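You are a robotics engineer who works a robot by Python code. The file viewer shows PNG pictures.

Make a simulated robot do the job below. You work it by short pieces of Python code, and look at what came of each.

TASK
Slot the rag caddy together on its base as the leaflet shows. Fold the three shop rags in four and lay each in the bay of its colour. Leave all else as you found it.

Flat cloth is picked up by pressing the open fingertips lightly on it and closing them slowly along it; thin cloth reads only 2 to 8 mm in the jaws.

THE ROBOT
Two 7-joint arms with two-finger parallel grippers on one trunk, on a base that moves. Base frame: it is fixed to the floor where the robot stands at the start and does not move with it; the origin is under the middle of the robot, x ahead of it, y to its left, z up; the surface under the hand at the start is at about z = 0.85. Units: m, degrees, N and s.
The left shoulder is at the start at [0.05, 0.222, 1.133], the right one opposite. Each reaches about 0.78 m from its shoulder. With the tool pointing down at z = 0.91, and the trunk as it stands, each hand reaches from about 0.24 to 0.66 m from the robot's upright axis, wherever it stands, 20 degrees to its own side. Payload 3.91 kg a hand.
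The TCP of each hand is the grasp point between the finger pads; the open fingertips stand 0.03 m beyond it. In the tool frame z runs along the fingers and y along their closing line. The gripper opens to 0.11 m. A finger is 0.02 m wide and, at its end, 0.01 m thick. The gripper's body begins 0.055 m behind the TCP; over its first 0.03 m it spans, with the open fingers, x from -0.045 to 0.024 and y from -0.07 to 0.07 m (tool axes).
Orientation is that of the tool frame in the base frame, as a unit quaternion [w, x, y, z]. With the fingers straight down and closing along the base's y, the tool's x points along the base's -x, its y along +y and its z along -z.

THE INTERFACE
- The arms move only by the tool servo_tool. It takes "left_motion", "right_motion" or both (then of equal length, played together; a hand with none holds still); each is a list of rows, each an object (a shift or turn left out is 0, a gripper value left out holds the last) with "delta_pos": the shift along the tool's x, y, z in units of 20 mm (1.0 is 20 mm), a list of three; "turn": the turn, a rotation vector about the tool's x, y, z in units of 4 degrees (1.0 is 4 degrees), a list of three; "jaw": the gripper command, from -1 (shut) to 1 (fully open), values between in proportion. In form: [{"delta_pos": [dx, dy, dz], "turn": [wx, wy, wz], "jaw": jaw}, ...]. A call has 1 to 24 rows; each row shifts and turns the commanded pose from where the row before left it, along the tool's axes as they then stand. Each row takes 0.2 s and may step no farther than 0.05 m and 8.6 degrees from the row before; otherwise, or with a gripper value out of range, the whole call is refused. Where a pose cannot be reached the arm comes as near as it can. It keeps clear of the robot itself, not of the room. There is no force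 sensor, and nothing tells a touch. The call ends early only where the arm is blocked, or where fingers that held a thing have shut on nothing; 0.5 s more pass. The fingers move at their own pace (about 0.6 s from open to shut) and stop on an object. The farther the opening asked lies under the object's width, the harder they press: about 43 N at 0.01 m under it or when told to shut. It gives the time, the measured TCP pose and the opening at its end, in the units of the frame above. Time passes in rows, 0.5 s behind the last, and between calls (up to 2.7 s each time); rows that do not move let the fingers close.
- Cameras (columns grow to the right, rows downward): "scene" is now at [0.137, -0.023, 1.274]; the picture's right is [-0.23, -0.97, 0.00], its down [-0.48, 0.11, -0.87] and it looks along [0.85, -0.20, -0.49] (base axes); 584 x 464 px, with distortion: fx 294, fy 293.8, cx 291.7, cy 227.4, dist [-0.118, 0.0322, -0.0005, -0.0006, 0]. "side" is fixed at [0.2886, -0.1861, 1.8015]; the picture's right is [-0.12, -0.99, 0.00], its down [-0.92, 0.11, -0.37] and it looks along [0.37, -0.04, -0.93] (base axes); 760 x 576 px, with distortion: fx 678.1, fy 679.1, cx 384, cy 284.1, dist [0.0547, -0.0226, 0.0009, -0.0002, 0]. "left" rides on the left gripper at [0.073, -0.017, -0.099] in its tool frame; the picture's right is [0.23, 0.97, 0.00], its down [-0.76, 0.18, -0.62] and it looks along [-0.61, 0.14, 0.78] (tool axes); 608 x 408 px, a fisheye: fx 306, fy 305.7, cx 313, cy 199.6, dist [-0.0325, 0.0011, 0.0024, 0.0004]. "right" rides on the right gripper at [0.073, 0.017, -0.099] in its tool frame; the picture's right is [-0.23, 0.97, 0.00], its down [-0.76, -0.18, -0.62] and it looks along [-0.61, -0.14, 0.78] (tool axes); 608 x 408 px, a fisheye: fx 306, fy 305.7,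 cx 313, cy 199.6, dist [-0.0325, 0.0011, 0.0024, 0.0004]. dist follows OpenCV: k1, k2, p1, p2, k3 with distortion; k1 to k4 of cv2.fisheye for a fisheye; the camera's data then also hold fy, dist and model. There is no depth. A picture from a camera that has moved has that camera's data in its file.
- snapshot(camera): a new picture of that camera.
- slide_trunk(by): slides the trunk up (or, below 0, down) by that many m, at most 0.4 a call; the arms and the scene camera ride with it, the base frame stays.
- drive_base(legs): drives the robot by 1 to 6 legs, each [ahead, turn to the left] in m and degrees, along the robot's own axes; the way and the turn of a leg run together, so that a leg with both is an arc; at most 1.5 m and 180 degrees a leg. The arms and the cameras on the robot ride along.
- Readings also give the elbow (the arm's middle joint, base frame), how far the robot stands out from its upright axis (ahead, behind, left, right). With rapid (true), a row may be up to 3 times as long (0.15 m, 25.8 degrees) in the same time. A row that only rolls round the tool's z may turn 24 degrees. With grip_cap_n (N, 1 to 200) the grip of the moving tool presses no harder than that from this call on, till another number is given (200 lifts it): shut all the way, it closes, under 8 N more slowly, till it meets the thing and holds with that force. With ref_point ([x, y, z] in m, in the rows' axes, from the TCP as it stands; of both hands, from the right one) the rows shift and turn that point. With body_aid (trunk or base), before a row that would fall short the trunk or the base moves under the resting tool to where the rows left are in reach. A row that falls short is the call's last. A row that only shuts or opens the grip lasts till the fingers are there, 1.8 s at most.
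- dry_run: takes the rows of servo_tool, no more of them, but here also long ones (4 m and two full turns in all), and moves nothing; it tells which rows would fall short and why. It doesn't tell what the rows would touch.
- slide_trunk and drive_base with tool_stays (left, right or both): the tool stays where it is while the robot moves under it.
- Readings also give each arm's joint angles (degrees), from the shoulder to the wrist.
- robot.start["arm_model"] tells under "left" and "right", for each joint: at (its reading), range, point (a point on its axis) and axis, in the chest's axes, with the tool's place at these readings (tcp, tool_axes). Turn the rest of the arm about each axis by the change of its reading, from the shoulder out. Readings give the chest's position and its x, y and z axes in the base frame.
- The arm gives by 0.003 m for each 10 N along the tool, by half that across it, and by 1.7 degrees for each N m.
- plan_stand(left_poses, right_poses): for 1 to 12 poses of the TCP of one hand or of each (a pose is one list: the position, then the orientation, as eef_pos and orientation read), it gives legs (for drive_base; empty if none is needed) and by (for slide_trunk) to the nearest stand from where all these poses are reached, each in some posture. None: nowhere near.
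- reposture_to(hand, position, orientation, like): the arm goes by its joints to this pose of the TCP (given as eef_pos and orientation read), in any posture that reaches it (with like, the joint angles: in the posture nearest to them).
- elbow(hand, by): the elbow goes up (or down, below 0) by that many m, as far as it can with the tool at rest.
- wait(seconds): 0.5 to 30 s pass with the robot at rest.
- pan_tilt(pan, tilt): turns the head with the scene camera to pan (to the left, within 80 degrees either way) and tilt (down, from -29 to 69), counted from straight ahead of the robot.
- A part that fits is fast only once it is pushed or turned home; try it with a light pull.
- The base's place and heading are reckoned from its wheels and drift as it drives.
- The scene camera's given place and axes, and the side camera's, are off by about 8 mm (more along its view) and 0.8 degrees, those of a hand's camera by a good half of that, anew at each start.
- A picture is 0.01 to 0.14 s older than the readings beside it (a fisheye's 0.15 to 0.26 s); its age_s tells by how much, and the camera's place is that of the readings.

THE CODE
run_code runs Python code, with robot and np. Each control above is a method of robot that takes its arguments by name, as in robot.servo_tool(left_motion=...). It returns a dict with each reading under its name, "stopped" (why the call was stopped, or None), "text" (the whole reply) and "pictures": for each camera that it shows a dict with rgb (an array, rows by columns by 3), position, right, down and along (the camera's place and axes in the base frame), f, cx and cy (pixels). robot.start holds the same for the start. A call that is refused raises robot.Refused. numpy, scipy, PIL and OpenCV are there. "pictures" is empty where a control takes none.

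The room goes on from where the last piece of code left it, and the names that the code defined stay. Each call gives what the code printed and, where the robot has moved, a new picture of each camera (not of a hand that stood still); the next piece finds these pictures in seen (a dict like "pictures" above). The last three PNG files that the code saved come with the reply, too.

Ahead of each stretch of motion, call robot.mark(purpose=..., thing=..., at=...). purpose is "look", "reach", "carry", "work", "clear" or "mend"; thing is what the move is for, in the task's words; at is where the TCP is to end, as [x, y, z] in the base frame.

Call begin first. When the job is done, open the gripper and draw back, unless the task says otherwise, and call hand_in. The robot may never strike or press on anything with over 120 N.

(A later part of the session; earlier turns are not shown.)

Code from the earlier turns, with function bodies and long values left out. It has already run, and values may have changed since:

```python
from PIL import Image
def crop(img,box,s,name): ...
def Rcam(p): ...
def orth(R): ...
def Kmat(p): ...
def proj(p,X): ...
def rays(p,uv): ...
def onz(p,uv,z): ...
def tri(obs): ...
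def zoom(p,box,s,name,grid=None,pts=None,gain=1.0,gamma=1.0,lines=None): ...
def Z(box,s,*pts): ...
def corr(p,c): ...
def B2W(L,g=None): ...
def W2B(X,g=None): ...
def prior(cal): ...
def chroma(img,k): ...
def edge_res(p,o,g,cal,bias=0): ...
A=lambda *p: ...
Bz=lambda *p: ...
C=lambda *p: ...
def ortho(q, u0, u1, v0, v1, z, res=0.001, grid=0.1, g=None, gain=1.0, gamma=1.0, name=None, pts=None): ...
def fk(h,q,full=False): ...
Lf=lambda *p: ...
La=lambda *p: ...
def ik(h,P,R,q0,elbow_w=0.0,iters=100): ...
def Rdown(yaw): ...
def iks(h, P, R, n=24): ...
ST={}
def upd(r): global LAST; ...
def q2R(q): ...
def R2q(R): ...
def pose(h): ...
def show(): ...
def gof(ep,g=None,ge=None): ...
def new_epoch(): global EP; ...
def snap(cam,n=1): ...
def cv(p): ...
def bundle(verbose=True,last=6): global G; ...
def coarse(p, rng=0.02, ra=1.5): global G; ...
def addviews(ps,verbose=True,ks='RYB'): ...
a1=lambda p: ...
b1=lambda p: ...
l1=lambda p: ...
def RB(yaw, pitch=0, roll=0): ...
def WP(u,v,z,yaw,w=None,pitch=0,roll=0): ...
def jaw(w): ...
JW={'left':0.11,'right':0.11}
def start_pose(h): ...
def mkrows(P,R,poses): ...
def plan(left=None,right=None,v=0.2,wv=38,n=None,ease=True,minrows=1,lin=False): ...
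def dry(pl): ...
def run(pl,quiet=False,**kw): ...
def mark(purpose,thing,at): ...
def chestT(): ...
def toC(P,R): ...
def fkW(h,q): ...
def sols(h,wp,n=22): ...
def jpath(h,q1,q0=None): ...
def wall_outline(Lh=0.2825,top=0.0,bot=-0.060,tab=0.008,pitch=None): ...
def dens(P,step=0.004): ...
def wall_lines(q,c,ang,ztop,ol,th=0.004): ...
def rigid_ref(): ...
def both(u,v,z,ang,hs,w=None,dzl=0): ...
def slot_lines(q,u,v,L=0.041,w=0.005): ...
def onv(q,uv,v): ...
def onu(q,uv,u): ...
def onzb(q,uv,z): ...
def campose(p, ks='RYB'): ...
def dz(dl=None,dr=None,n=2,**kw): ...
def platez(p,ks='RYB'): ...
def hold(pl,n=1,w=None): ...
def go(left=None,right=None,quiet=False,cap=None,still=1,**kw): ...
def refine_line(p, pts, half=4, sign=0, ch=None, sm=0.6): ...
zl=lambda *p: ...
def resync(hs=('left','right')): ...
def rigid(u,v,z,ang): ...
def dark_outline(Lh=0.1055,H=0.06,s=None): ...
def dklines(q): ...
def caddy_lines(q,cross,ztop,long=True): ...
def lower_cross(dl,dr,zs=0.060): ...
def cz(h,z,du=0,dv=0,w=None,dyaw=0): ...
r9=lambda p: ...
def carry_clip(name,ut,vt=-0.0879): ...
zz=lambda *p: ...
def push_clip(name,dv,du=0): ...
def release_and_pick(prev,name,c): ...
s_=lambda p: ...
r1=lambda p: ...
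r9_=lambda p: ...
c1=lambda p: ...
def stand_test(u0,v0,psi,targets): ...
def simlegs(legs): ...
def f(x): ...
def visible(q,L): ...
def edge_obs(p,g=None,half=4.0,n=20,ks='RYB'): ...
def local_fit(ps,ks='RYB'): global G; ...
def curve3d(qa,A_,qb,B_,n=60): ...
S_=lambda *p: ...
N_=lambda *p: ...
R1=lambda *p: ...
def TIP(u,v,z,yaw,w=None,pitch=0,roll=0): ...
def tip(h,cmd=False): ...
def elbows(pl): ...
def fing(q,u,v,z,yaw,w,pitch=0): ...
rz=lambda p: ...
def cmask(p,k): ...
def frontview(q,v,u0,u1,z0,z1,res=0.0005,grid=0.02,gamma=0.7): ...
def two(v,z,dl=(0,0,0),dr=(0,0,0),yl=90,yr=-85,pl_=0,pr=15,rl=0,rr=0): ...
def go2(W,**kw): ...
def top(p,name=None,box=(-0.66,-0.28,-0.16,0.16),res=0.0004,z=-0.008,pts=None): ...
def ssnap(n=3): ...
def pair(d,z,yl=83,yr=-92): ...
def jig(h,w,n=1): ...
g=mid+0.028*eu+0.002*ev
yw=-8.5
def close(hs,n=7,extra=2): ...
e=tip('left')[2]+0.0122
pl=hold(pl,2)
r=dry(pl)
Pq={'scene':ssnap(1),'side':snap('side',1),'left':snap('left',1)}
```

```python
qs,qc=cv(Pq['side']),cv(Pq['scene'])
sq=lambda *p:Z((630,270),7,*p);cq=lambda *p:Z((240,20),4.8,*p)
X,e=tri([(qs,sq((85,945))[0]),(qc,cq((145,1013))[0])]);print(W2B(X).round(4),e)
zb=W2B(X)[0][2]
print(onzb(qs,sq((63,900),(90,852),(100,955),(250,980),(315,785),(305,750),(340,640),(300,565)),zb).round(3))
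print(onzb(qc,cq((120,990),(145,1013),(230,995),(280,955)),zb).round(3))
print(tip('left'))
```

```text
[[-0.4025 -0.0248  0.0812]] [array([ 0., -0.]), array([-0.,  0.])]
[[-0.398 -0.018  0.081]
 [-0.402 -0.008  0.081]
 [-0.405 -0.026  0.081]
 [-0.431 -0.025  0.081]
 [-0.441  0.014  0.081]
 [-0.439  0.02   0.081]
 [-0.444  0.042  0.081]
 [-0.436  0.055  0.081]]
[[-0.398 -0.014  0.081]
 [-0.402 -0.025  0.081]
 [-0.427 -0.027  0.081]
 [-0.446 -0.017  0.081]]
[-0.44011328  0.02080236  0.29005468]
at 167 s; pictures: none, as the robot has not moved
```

```python
mark('work','blue shop rag, second fold',[-0.565,0.02,0.08])
pl=plan([TIP(-0.385,0.02,0.225,-3),TIP(-0.415,0.02,0.175,-3),TIP(-0.50,0.02,0.10,-3),TIP(-0.57,0.02,0.055,-3)],v=[0.12,0.11,0.12,0.12])
pl=hold(pl,2);r=dry(pl)
if 'short' not in r['text']:
    run(pl);p=ssnap(3);top(p,'a.png');zoom(snap('left',3),(200,0,608,300),3,'b.png',gamma=0.6)
```

```text
18 rows; every row is in reach
left B [-0.57    0.0199  0.0838] err mm [-0.  -0.1 -1.2] rot(tool) [0.02 0.11 0.24] w 0.003 q [98, -11, -102, 56, -76, 83, -96] t 170.8
at 171 s; pictures: scene, left, side, a.png, b.png
```

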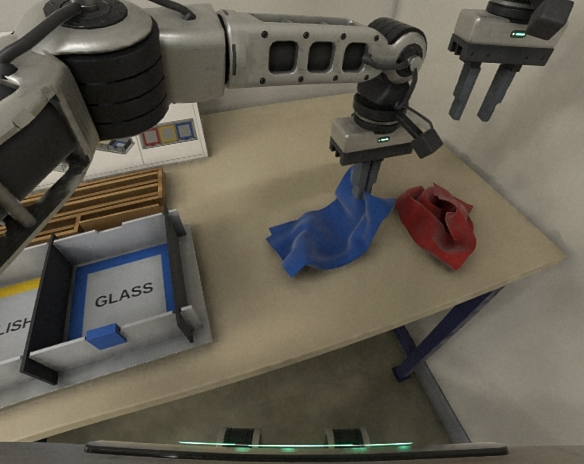

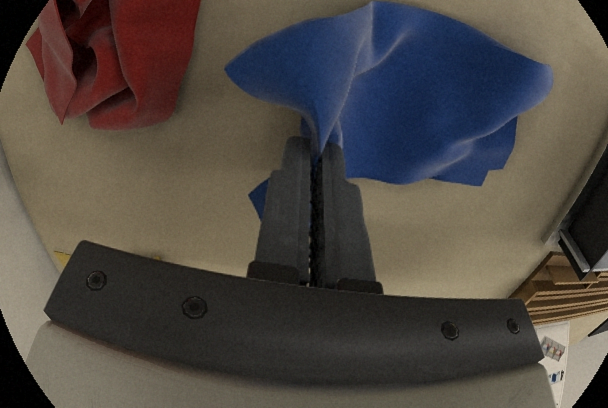

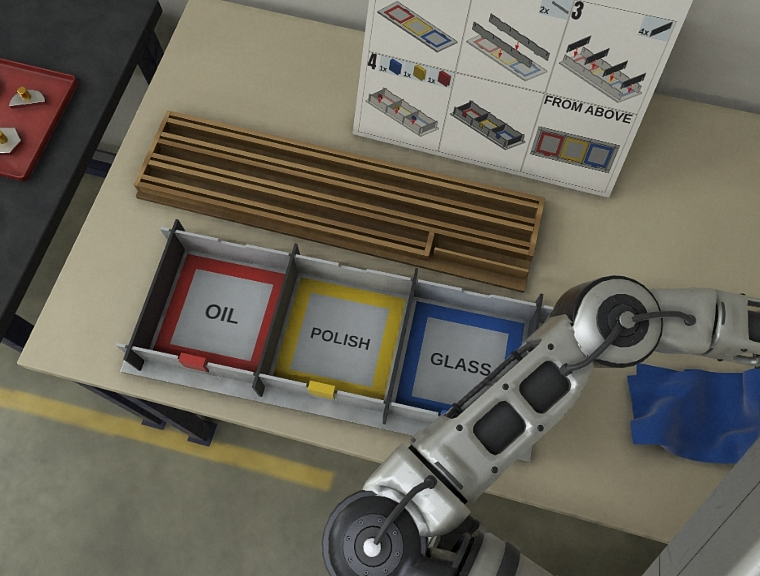

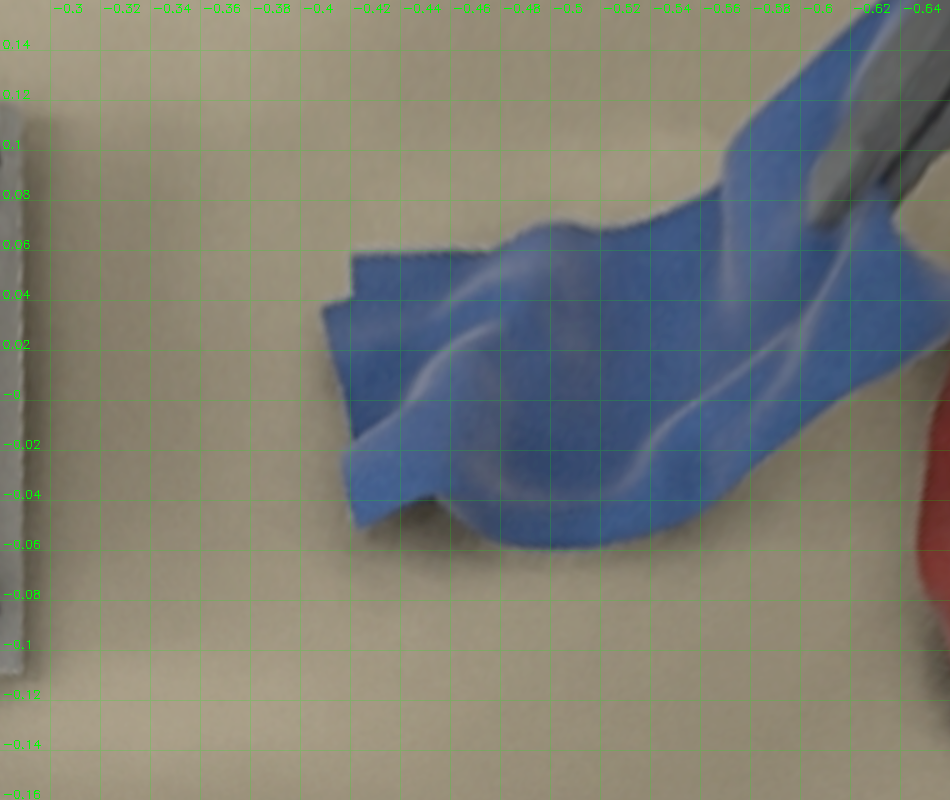

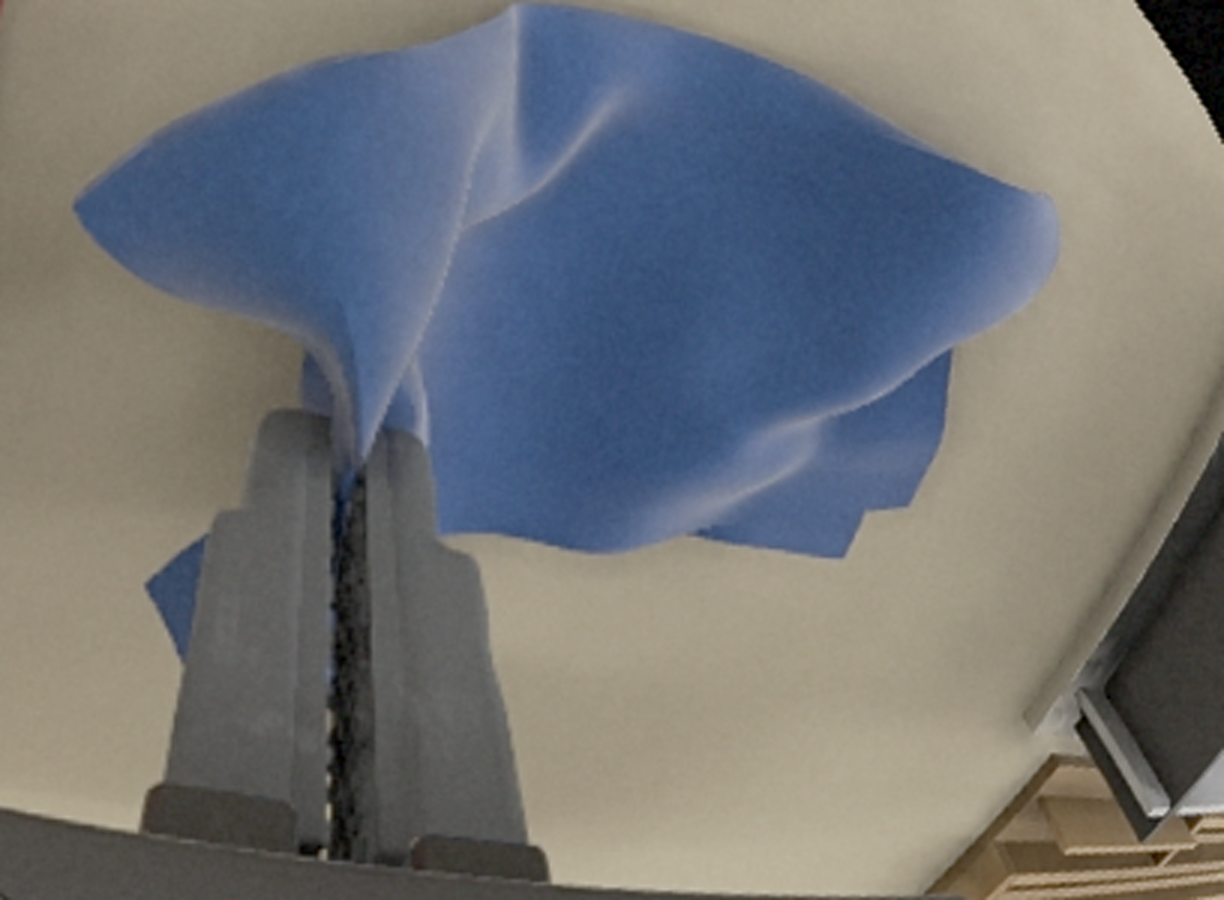

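```python
Pq={'scene':ssnap(6),'side':snap('side',6),'left':snap('left',4)}
zoom(Pq['side'],(615,350,760,475),8,'a.png',grid=10,gamma=0.6)
zoom(Pq['scene'],(255,160,405,285),8,'b.png',grid=20,gamma=0.6);
```

```text
at 171 s; pictures: a.png, b.png
```

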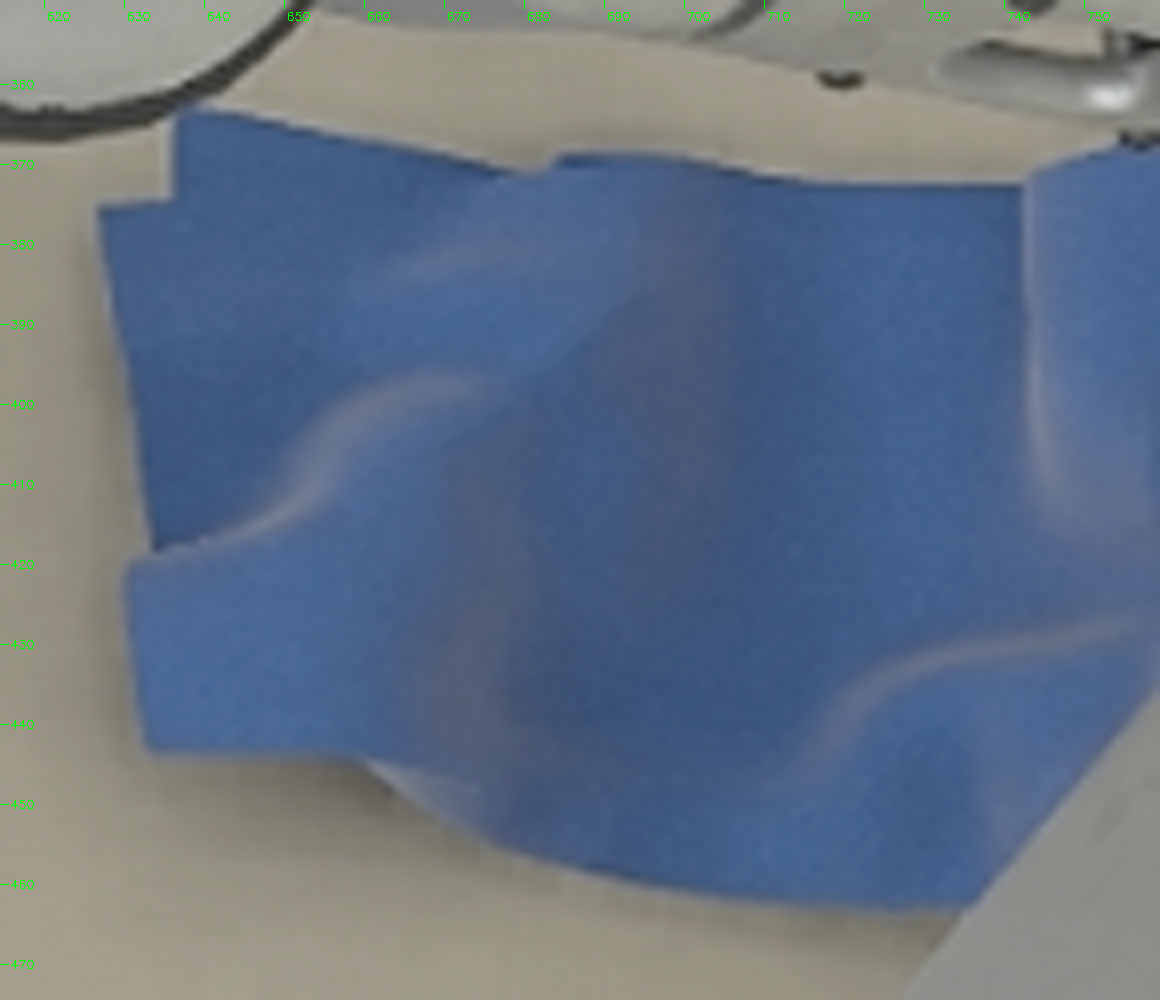

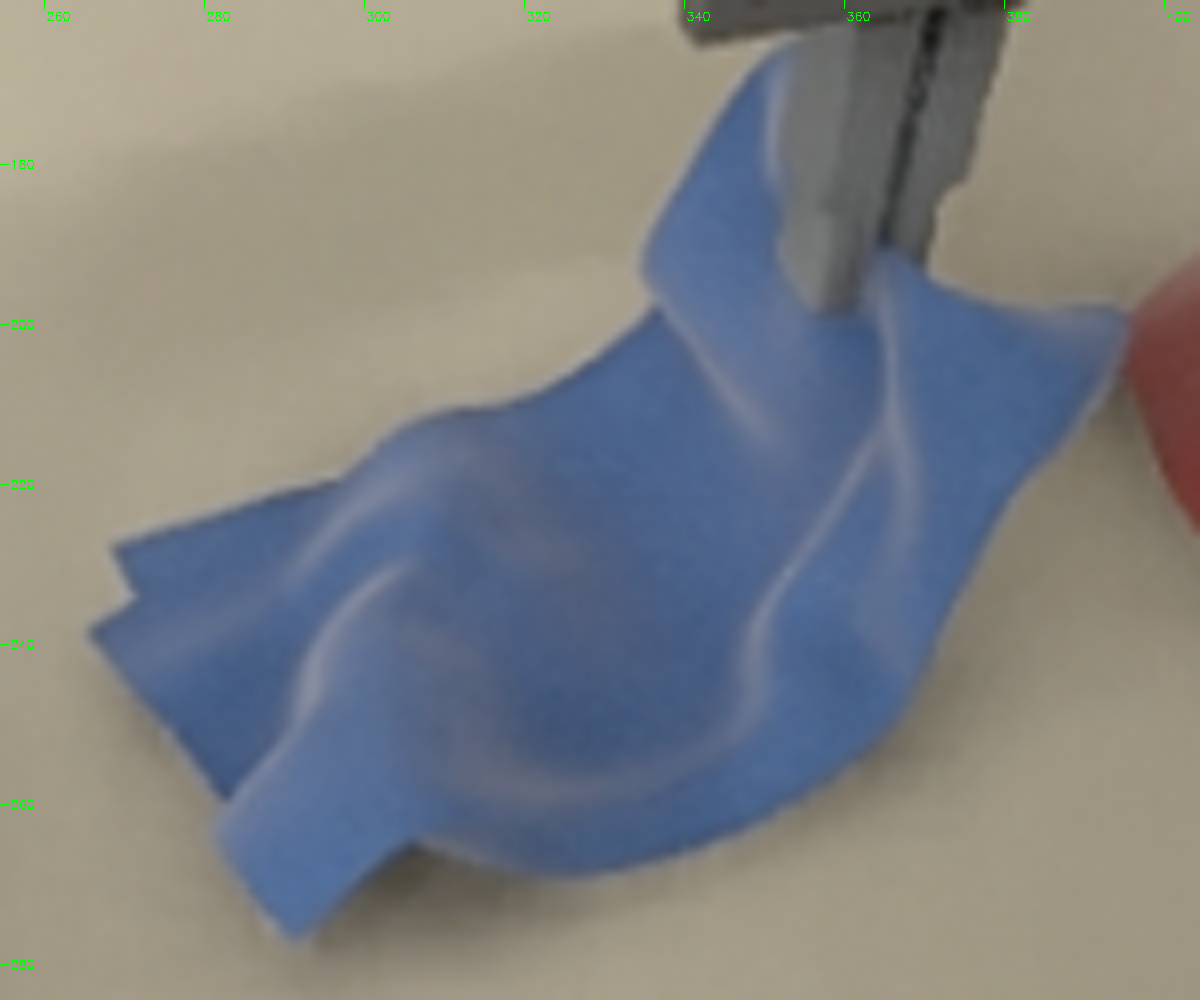

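```python
qs,qc,ql=cv(Pq['side']),cv(Pq['scene']),cv(Pq['left'])
sq=lambda p:Z((615,350),8,p)[0];cq=lambda p:Z((255,160),8,p)[0];lq=lambda p:Z((200,0),3,p)[0]
for n,o in [('near tip',[(qs,sq((148,752))),(qc,cq((298,942)))]),('bulge top',[(qs,sq((127,565))),(qc,cq((217,828)))]),('kink',[(qs,sq((360,762))),(qc,cq((415,843)))]),
 ('top corner',[(qs,sq((97,207))),(qc,cq((88,633))),(ql,lq((910,507)))]),('bottom corner',[(qs,sq((176,108))),(qc,cq((110,547))),(ql,lq((846,558)))]),('near tip 3',[(qs,sq((148,752))),(qc,cq((298,942))),(ql,lq((1047,195)))]),('far hump',[(qs,sq((620,155))),(qc,cq((450,408))),(ql,lq((600,553)))])]:
    X,e=tri(o);print(n,W2B(X).round(4),e)
print(curve3d(qs,[sq(p) for p in[(97,207),(112,290),(130,380),(142,470),(152,545)]],ql,[lq(p) for p in [(910,507),(930,465),(945,420),(952,350)]]).round(3))
```

```text
near tip [[-0.4212 -0.0582  0.0026]] [array([ 0.2, -0. ]), array([-0.1,  0.1])]
bulge top [[-0.4159 -0.0272  0.0007]] [array([ 0.1, -0. ]), array([-0.1,  0.1])]
kink [[-0.4462 -0.0572  0.0232]] [array([-1.5,  0. ]), array([ 1. , -0.7])]
top corner [[-0.408   0.0362 -0.0067]] [array([0. , 0.2]), array([-0.4, -0.5]), array([-0.3, -0.8])]
bottom corner [[-0.4201  0.0574 -0.0071]] [array([-0.1,  0.2]), array([-0.1, -0.2]), array([-0.1, -0.1])]
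near tip 3 [[-0.42   -0.0594  0.0064]] [array([0.2, 0.2]), array([-0.6, -0.4]), array([-0.4, -1.1])]
far hump [[-0.4983  0.0633  0.001 ]] [array([3.6, 0.8]), array([-2.6,  0.7]), array([-0.3, -0.9])]
[[-0.408  0.036 -0.006  0.   ]
 [-0.411  0.021 -0.004  0.   ]
 [-0.415  0.006 -0.003 -0.   ]
 [-0.419 -0.009 -0.005  0.   ]
 [-0.422 -0.016 -0.004  0.011]]
at 171 s; pictures: none, as the robot has not moved
```

```python
mark('mend','blue shop rag, laid flat to straighten its corner',[-0.585,0.015,0.055])
pl=plan([TIP(-0.583,0.014,0.026,-3)],v=0.07)
P,R,_=pl['left'][-1];pl['left']+=[(P+np.array([0,0,0.002]),R,0.04),(P+np.array([0,0,0.008]),R,0.04)]
run(pl)
pl=plan([TIP(-0.575,0.016,0.07,-3),TIP(-0.44,0.03,0.11,-3,0.022)],v=[0.12,0.18]);run(hold(pl,1))
p=ssnap(6);top(p,'a.png');a=snap('left',4);zoom(a,(0,0,480,260),3,'b.png',gamma=0.6,grid=20);
```

```text
left B [-0.5824  0.014   0.0632] err mm [ 0.6  0.  -0.8] rot(tool) [-0.07  0.25  0.24] w 0.0399 q [95, -15, -103, 52, -77, 82, -97] t 172.5
left B [-0.4397  0.0301  0.14  ] err mm [ 0.3  0.1 -0. ] rot(tool) [0.13 0.09 0.24] w 0.0219 q [106, 16, -99, 91, -74, 85, -89] t 174.7
at 175 s; pictures: scene, left, side, a.png, b.png
```

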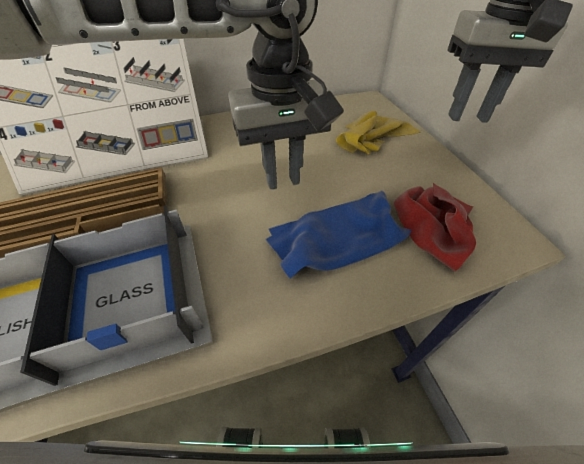

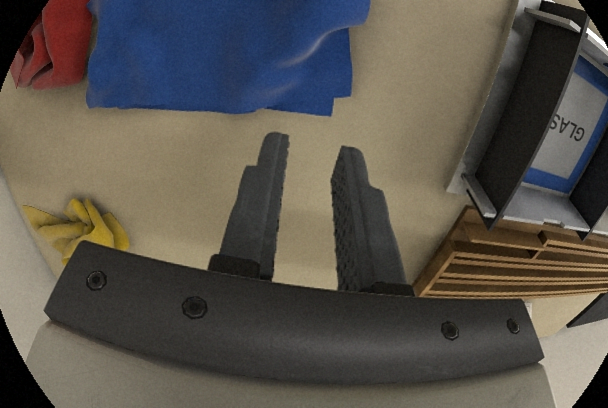

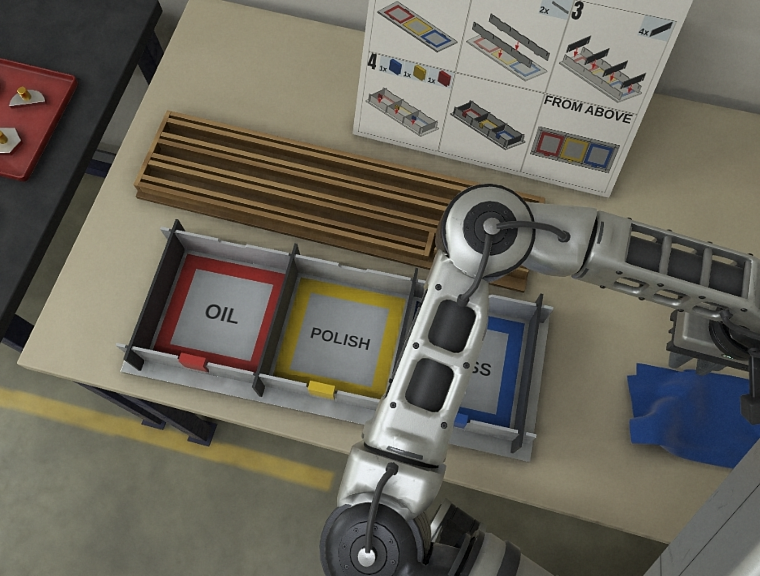

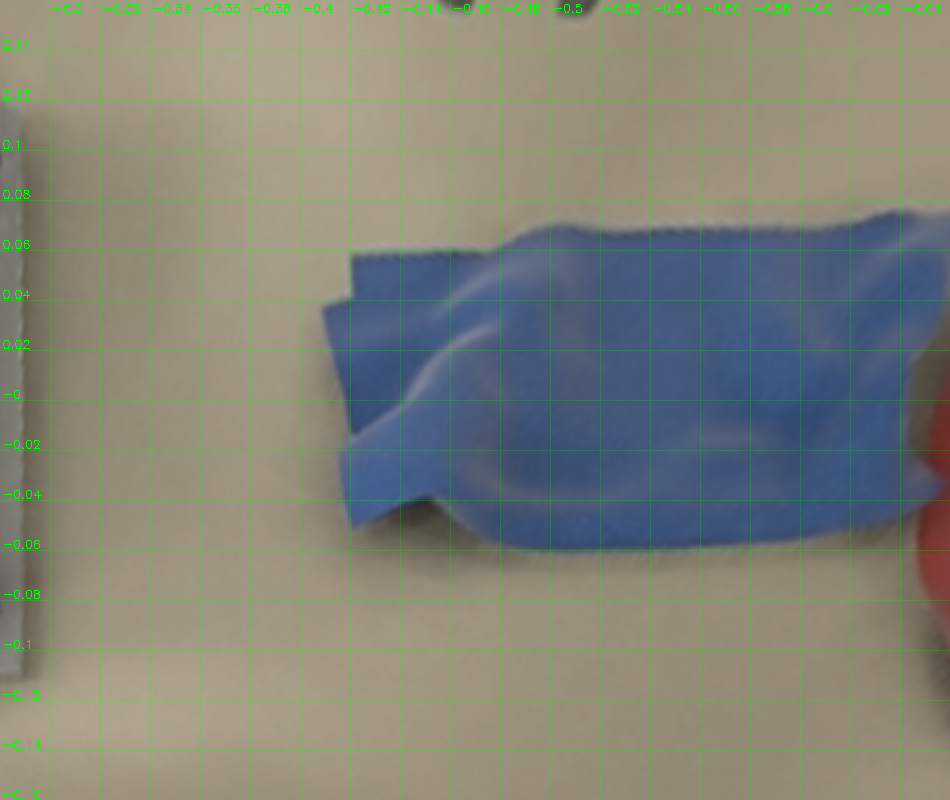

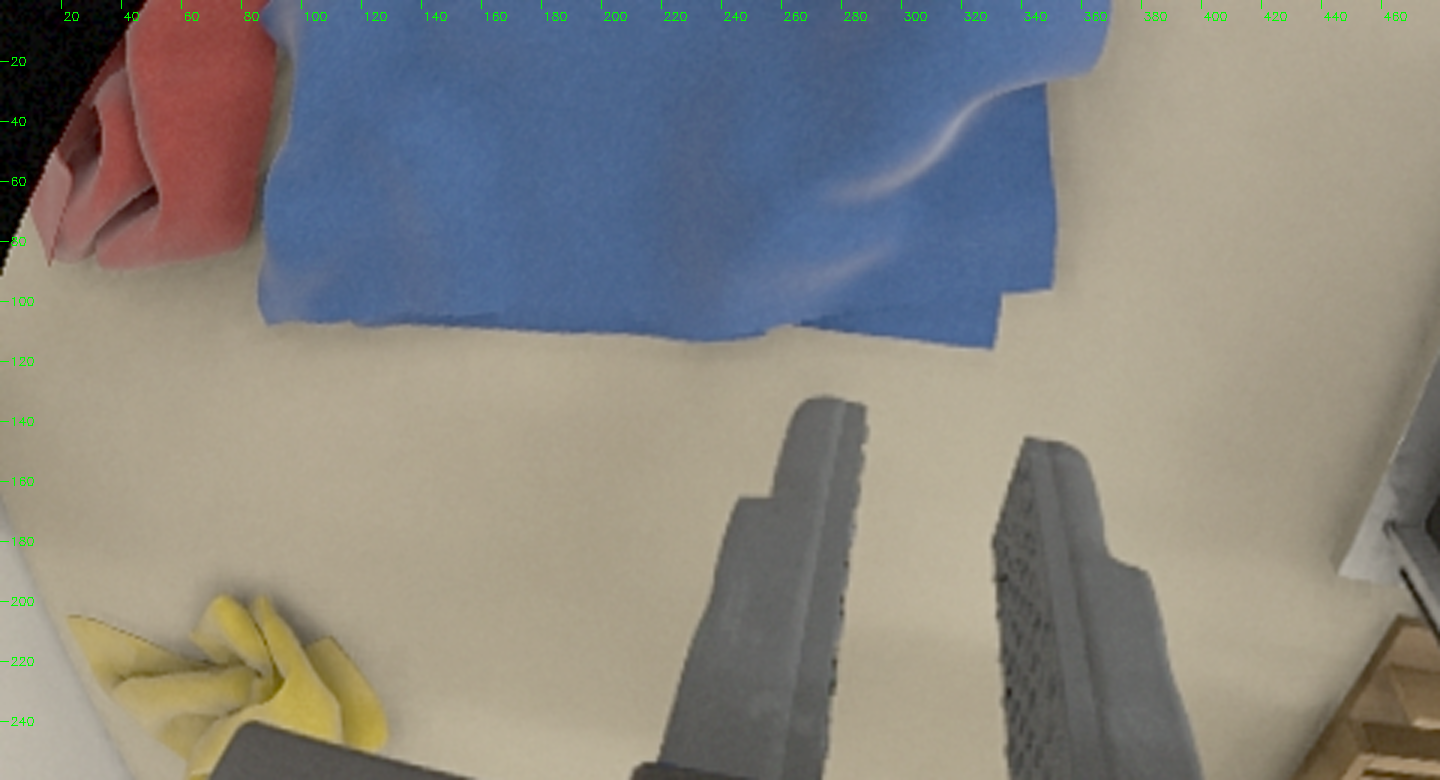

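```python
Pq2={'scene':p,'left':a,'side':snap('side',6)}
ql2=cv(a);l2=lambda p:Z((0,0),3,p)[0]
edge_side=[sq(p) for p in[(127,565),(128,620),(135,690),(148,752)]]
print(curve3d(ql2,[l2(p) for p in[(1098,68),(1108,35),(1112,3)]],qs,edge_side).round(4))
print(curve3d(ql2,[l2(p) for p in[(1098,68),(1108,35),(1112,3)]],qc,[cq(p) for p in[(217,828),(240,872),(270,912),(298,942)]]).round(4))
print(curve3d(qc,[cq(p) for p in[(217,828),(240,872),(270,912),(298,942)]],ql,[lq(p) for p in[(1010,310),(1045,280),(1058,250),(1058,220),(1047,195)]]).round(4))
for n,o in [('top corner',[(qs,sq((97,207))),(ql2,l2((1054,289)))]),('bottom corner',[(qs,sq((176,108))),(ql2,l2((994,349)))])]:
    X,e=tri(o);print(n,W2B(X).round(4),e)
Image.fromarray(np.hstack([zoom(Pq2['scene'],(258,205,348,285),8,None,gamma=0.6,gain=1.2),zoom(a,(290,0,380,80),8,None,gamma=0.6,gain=1.2)])).save('a.png')
```

```text
[[-0.412  -0.0288  0.0113  0.0024]
 [-0.4117 -0.0365  0.0153 -0.    ]
 [-0.4125 -0.0446  0.016   0.    ]]
[[-0.4129 -0.0288  0.0058  0.0054]
 [-0.4124 -0.0369  0.0161  0.0014]
 [-0.4129 -0.0445  0.0185 -0.    ]]
[[-0.415  -0.0307  0.0061  0.    ]
 [-0.4146 -0.0454  0.0118 -0.    ]
 [-0.4172 -0.0548  0.0104 -0.    ]
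 [-0.4202 -0.0595  0.0066  0.0019]]
top corner [[-0.4071  0.0359 -0.0038]] [array([ 0. , -0.2]), array([ 0.1, -0.3])]
bottom corner [[-0.4195  0.0571 -0.0048]] [array([ 0.1, -0.1]), array([ 0.1, -0.2])]
at 175 s; pictures: a.png
```

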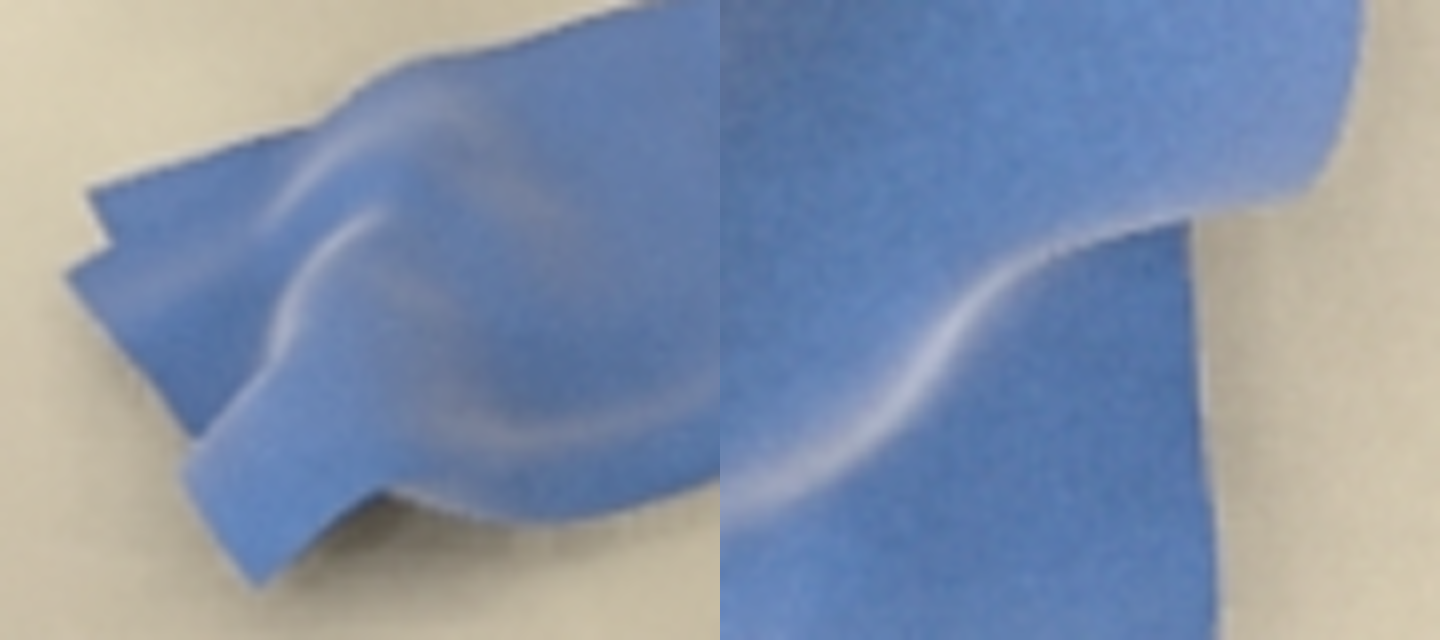

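```python
import inspect
ps=ssnap(3); pl_=snap('left',3); pr_=snap('right',3)
from PIL import Image
Image.fromarray(ps['rgb'].astype(np.uint8)).resize((1168,928),Image.LANCZOS).save('s.png')
Image.fromarray(pl_['rgb'].astype(np.uint8)).resize((1216,816),Image.LANCZOS).save('l.png')
Image.fromarray(pr_['rgb'].astype(np.uint8)).resize((1216,816),Image.LANCZOS).save('r.png')
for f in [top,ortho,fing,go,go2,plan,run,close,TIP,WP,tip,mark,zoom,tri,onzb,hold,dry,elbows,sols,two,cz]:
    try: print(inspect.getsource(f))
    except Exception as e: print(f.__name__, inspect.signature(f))
```

```text
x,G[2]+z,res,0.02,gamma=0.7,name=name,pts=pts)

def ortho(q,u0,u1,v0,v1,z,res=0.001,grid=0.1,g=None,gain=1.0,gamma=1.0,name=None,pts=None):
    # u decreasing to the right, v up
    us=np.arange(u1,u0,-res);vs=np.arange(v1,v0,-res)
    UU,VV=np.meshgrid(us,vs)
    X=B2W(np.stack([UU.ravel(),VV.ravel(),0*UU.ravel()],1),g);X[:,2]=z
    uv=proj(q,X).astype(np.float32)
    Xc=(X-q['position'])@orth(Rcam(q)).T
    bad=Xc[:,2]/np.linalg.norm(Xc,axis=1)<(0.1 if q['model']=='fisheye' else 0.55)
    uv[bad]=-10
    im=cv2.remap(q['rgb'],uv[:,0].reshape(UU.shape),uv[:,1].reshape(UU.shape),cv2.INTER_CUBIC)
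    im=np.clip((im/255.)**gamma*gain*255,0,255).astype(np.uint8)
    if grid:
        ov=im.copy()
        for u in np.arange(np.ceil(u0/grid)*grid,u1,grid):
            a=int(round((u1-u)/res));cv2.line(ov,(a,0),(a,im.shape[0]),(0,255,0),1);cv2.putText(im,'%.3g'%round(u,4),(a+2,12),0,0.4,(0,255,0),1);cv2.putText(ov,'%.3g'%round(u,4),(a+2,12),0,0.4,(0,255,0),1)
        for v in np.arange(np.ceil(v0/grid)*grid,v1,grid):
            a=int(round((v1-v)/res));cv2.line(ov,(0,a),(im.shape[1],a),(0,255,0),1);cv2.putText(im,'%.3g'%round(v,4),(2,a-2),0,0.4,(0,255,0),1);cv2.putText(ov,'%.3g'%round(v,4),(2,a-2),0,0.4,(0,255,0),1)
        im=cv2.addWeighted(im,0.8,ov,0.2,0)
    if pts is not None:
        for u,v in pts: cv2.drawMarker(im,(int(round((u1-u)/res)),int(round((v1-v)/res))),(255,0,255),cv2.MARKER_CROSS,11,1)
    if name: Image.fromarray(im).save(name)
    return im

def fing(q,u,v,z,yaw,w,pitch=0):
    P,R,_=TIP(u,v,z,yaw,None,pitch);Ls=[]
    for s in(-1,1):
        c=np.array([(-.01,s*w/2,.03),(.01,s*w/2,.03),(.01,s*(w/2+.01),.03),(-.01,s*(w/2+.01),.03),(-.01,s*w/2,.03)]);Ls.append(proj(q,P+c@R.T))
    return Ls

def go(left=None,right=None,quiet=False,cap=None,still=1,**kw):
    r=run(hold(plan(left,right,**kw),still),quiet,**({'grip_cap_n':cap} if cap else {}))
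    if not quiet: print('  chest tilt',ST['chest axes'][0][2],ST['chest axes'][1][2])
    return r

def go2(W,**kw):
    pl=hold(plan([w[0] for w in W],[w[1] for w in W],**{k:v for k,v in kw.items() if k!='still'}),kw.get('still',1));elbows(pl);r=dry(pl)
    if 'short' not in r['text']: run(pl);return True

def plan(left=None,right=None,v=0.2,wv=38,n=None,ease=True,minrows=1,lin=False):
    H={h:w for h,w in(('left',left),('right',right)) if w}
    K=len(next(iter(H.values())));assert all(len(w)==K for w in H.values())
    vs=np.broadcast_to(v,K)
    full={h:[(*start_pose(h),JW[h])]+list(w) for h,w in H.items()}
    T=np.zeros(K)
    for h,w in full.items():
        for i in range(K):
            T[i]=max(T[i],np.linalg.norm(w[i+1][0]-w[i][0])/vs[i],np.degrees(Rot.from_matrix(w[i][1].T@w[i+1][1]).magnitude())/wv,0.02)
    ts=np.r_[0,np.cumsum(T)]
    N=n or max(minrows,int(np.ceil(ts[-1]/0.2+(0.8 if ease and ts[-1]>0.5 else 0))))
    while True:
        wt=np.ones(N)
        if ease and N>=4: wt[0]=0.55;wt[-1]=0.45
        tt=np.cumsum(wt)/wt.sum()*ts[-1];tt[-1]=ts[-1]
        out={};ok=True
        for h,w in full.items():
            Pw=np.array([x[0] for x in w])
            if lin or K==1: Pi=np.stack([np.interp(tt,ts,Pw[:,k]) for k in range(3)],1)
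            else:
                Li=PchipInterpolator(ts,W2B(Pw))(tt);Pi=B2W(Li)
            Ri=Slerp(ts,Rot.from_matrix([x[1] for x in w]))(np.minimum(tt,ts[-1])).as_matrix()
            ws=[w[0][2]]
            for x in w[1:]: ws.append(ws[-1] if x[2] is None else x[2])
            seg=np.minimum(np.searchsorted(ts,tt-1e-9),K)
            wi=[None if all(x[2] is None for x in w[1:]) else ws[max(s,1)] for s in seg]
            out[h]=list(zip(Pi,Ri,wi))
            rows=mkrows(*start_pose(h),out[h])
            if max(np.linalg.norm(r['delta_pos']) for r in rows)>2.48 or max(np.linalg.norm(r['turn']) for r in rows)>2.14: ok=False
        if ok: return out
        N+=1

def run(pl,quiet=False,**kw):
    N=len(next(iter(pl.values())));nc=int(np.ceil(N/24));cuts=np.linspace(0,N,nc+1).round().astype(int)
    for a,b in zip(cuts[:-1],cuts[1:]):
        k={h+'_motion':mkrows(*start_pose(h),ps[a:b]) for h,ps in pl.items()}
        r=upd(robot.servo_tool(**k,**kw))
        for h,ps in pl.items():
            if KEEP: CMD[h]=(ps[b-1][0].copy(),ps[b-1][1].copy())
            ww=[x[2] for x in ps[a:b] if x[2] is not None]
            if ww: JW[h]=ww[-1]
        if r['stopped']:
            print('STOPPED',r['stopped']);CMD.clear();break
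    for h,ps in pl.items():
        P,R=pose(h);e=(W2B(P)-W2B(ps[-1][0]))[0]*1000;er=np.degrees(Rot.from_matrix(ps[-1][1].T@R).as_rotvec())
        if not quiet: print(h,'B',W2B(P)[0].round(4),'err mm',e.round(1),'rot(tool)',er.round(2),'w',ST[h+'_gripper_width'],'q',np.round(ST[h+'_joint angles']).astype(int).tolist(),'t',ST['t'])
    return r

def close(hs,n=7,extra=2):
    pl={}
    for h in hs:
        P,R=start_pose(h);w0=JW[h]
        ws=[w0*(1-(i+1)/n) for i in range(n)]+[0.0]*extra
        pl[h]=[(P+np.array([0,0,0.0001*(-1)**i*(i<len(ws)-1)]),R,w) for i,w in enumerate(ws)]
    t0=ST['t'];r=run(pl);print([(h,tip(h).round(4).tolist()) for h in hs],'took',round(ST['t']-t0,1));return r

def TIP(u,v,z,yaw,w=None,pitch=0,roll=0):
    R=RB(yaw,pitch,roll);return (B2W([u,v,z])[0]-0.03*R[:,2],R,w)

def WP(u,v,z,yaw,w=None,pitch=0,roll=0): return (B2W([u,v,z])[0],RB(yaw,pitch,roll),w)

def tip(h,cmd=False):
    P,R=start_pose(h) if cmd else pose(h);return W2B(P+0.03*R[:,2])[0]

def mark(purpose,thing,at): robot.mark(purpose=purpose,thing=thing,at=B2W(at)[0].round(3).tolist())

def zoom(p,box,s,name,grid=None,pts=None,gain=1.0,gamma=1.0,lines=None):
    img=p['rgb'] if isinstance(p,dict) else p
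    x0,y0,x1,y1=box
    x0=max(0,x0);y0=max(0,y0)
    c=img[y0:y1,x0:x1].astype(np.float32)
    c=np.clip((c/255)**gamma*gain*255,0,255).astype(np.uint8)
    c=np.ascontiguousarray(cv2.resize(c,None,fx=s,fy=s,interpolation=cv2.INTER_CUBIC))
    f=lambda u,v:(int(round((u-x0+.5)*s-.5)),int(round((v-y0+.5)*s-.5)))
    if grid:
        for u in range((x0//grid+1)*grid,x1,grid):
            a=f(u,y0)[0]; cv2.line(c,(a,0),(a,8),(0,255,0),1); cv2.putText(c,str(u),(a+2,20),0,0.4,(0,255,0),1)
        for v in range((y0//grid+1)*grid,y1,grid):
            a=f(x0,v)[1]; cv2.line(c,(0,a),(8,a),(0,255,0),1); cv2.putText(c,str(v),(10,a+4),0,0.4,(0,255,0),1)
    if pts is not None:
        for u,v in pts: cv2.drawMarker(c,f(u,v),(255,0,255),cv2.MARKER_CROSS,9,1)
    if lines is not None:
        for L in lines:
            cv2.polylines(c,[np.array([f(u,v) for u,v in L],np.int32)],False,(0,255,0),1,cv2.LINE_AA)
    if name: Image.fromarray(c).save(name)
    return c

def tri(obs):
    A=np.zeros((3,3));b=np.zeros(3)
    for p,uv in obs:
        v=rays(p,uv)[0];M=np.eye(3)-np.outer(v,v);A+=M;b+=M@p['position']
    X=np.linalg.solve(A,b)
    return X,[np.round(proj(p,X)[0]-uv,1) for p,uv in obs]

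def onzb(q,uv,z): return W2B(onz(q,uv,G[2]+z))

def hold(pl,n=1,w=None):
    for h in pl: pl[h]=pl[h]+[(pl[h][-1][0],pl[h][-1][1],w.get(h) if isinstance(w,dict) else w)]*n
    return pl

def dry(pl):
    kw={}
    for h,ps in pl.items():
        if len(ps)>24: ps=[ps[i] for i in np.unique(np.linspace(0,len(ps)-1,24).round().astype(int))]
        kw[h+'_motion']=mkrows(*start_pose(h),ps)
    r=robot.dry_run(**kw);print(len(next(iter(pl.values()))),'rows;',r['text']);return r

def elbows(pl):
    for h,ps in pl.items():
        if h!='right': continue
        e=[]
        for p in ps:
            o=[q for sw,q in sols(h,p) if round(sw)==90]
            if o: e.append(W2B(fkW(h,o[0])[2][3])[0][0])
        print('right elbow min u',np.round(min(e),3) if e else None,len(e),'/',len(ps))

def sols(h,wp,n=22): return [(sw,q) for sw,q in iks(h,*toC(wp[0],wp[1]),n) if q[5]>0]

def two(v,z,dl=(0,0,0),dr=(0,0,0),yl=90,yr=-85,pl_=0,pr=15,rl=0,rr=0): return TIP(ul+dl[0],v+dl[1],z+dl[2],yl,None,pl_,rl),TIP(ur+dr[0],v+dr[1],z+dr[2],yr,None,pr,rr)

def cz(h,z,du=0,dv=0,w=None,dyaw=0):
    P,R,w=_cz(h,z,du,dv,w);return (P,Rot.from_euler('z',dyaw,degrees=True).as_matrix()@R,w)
at 175 s; pictures: s.png, l.png, r.png
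```

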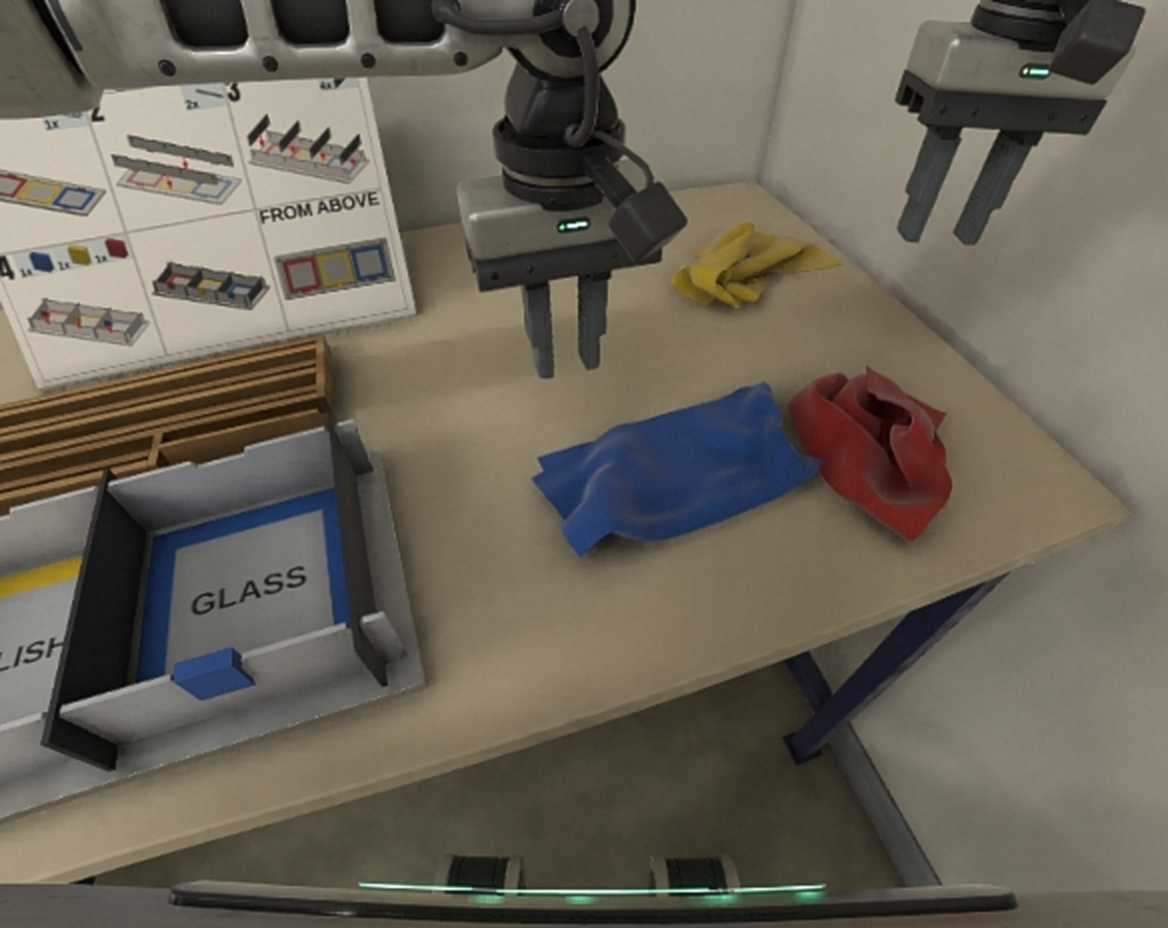

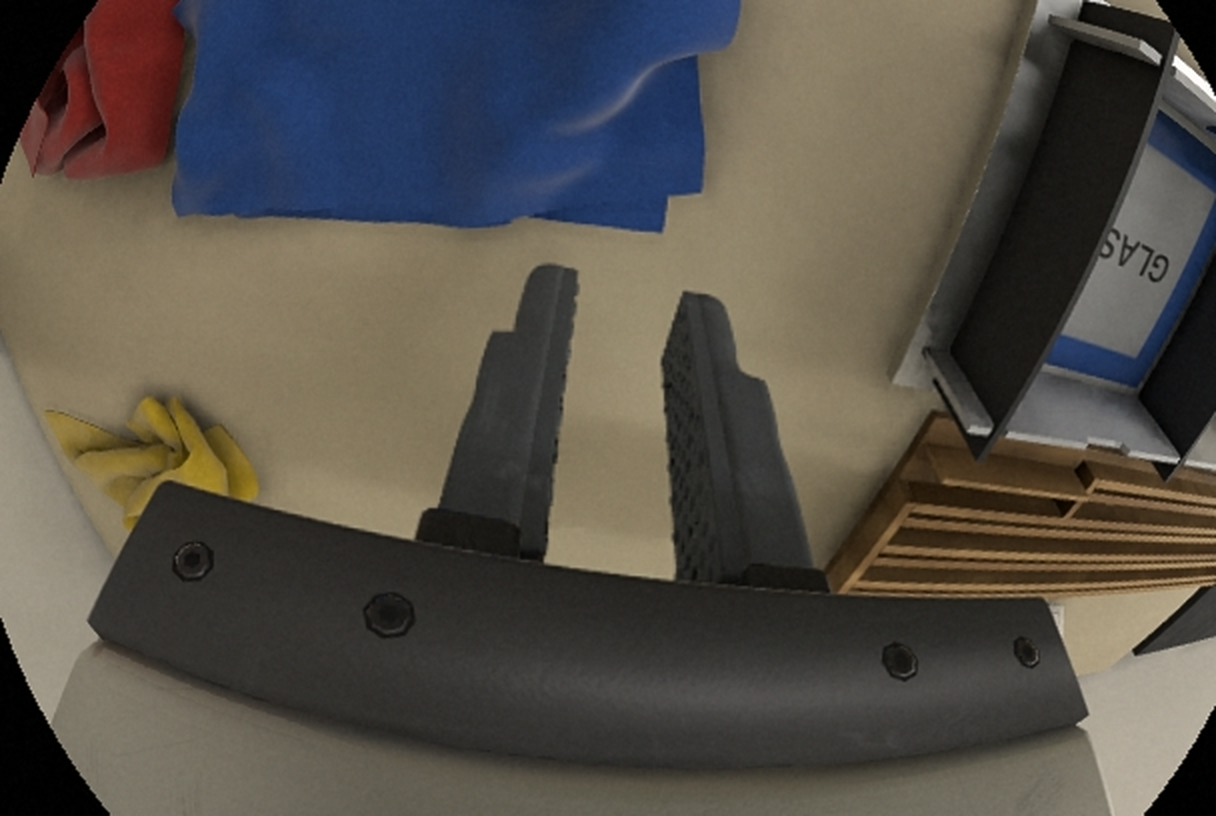

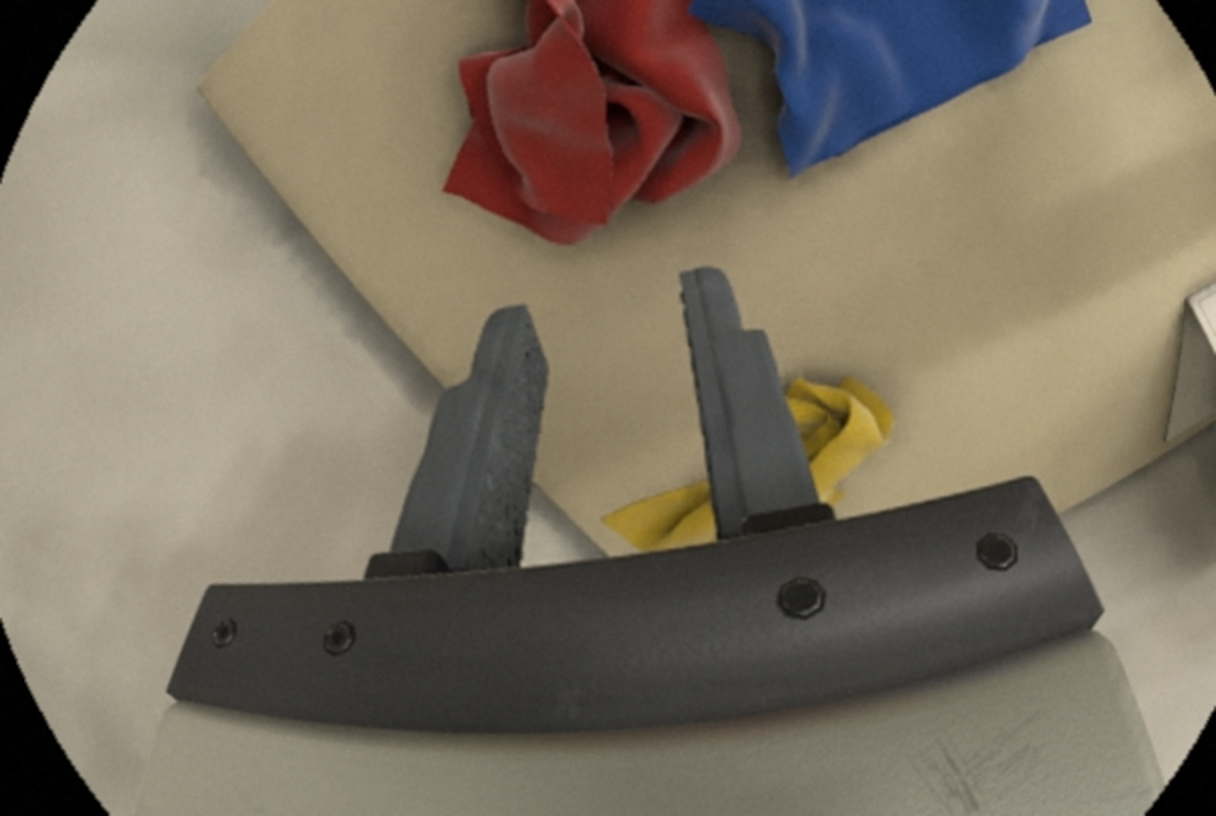

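```python
a=top(ps,'a.png',box=(-0.72,-0.34,-0.12,0.14)); b=top(pl_,'b.png',box=(-0.72,-0.34,-0.12,0.14))
zoom(ps,(255,180,425,290),7,'c.png',gamma=0.7)
```

```text
at 175 s; pictures: a.png, b.png, c.png
```

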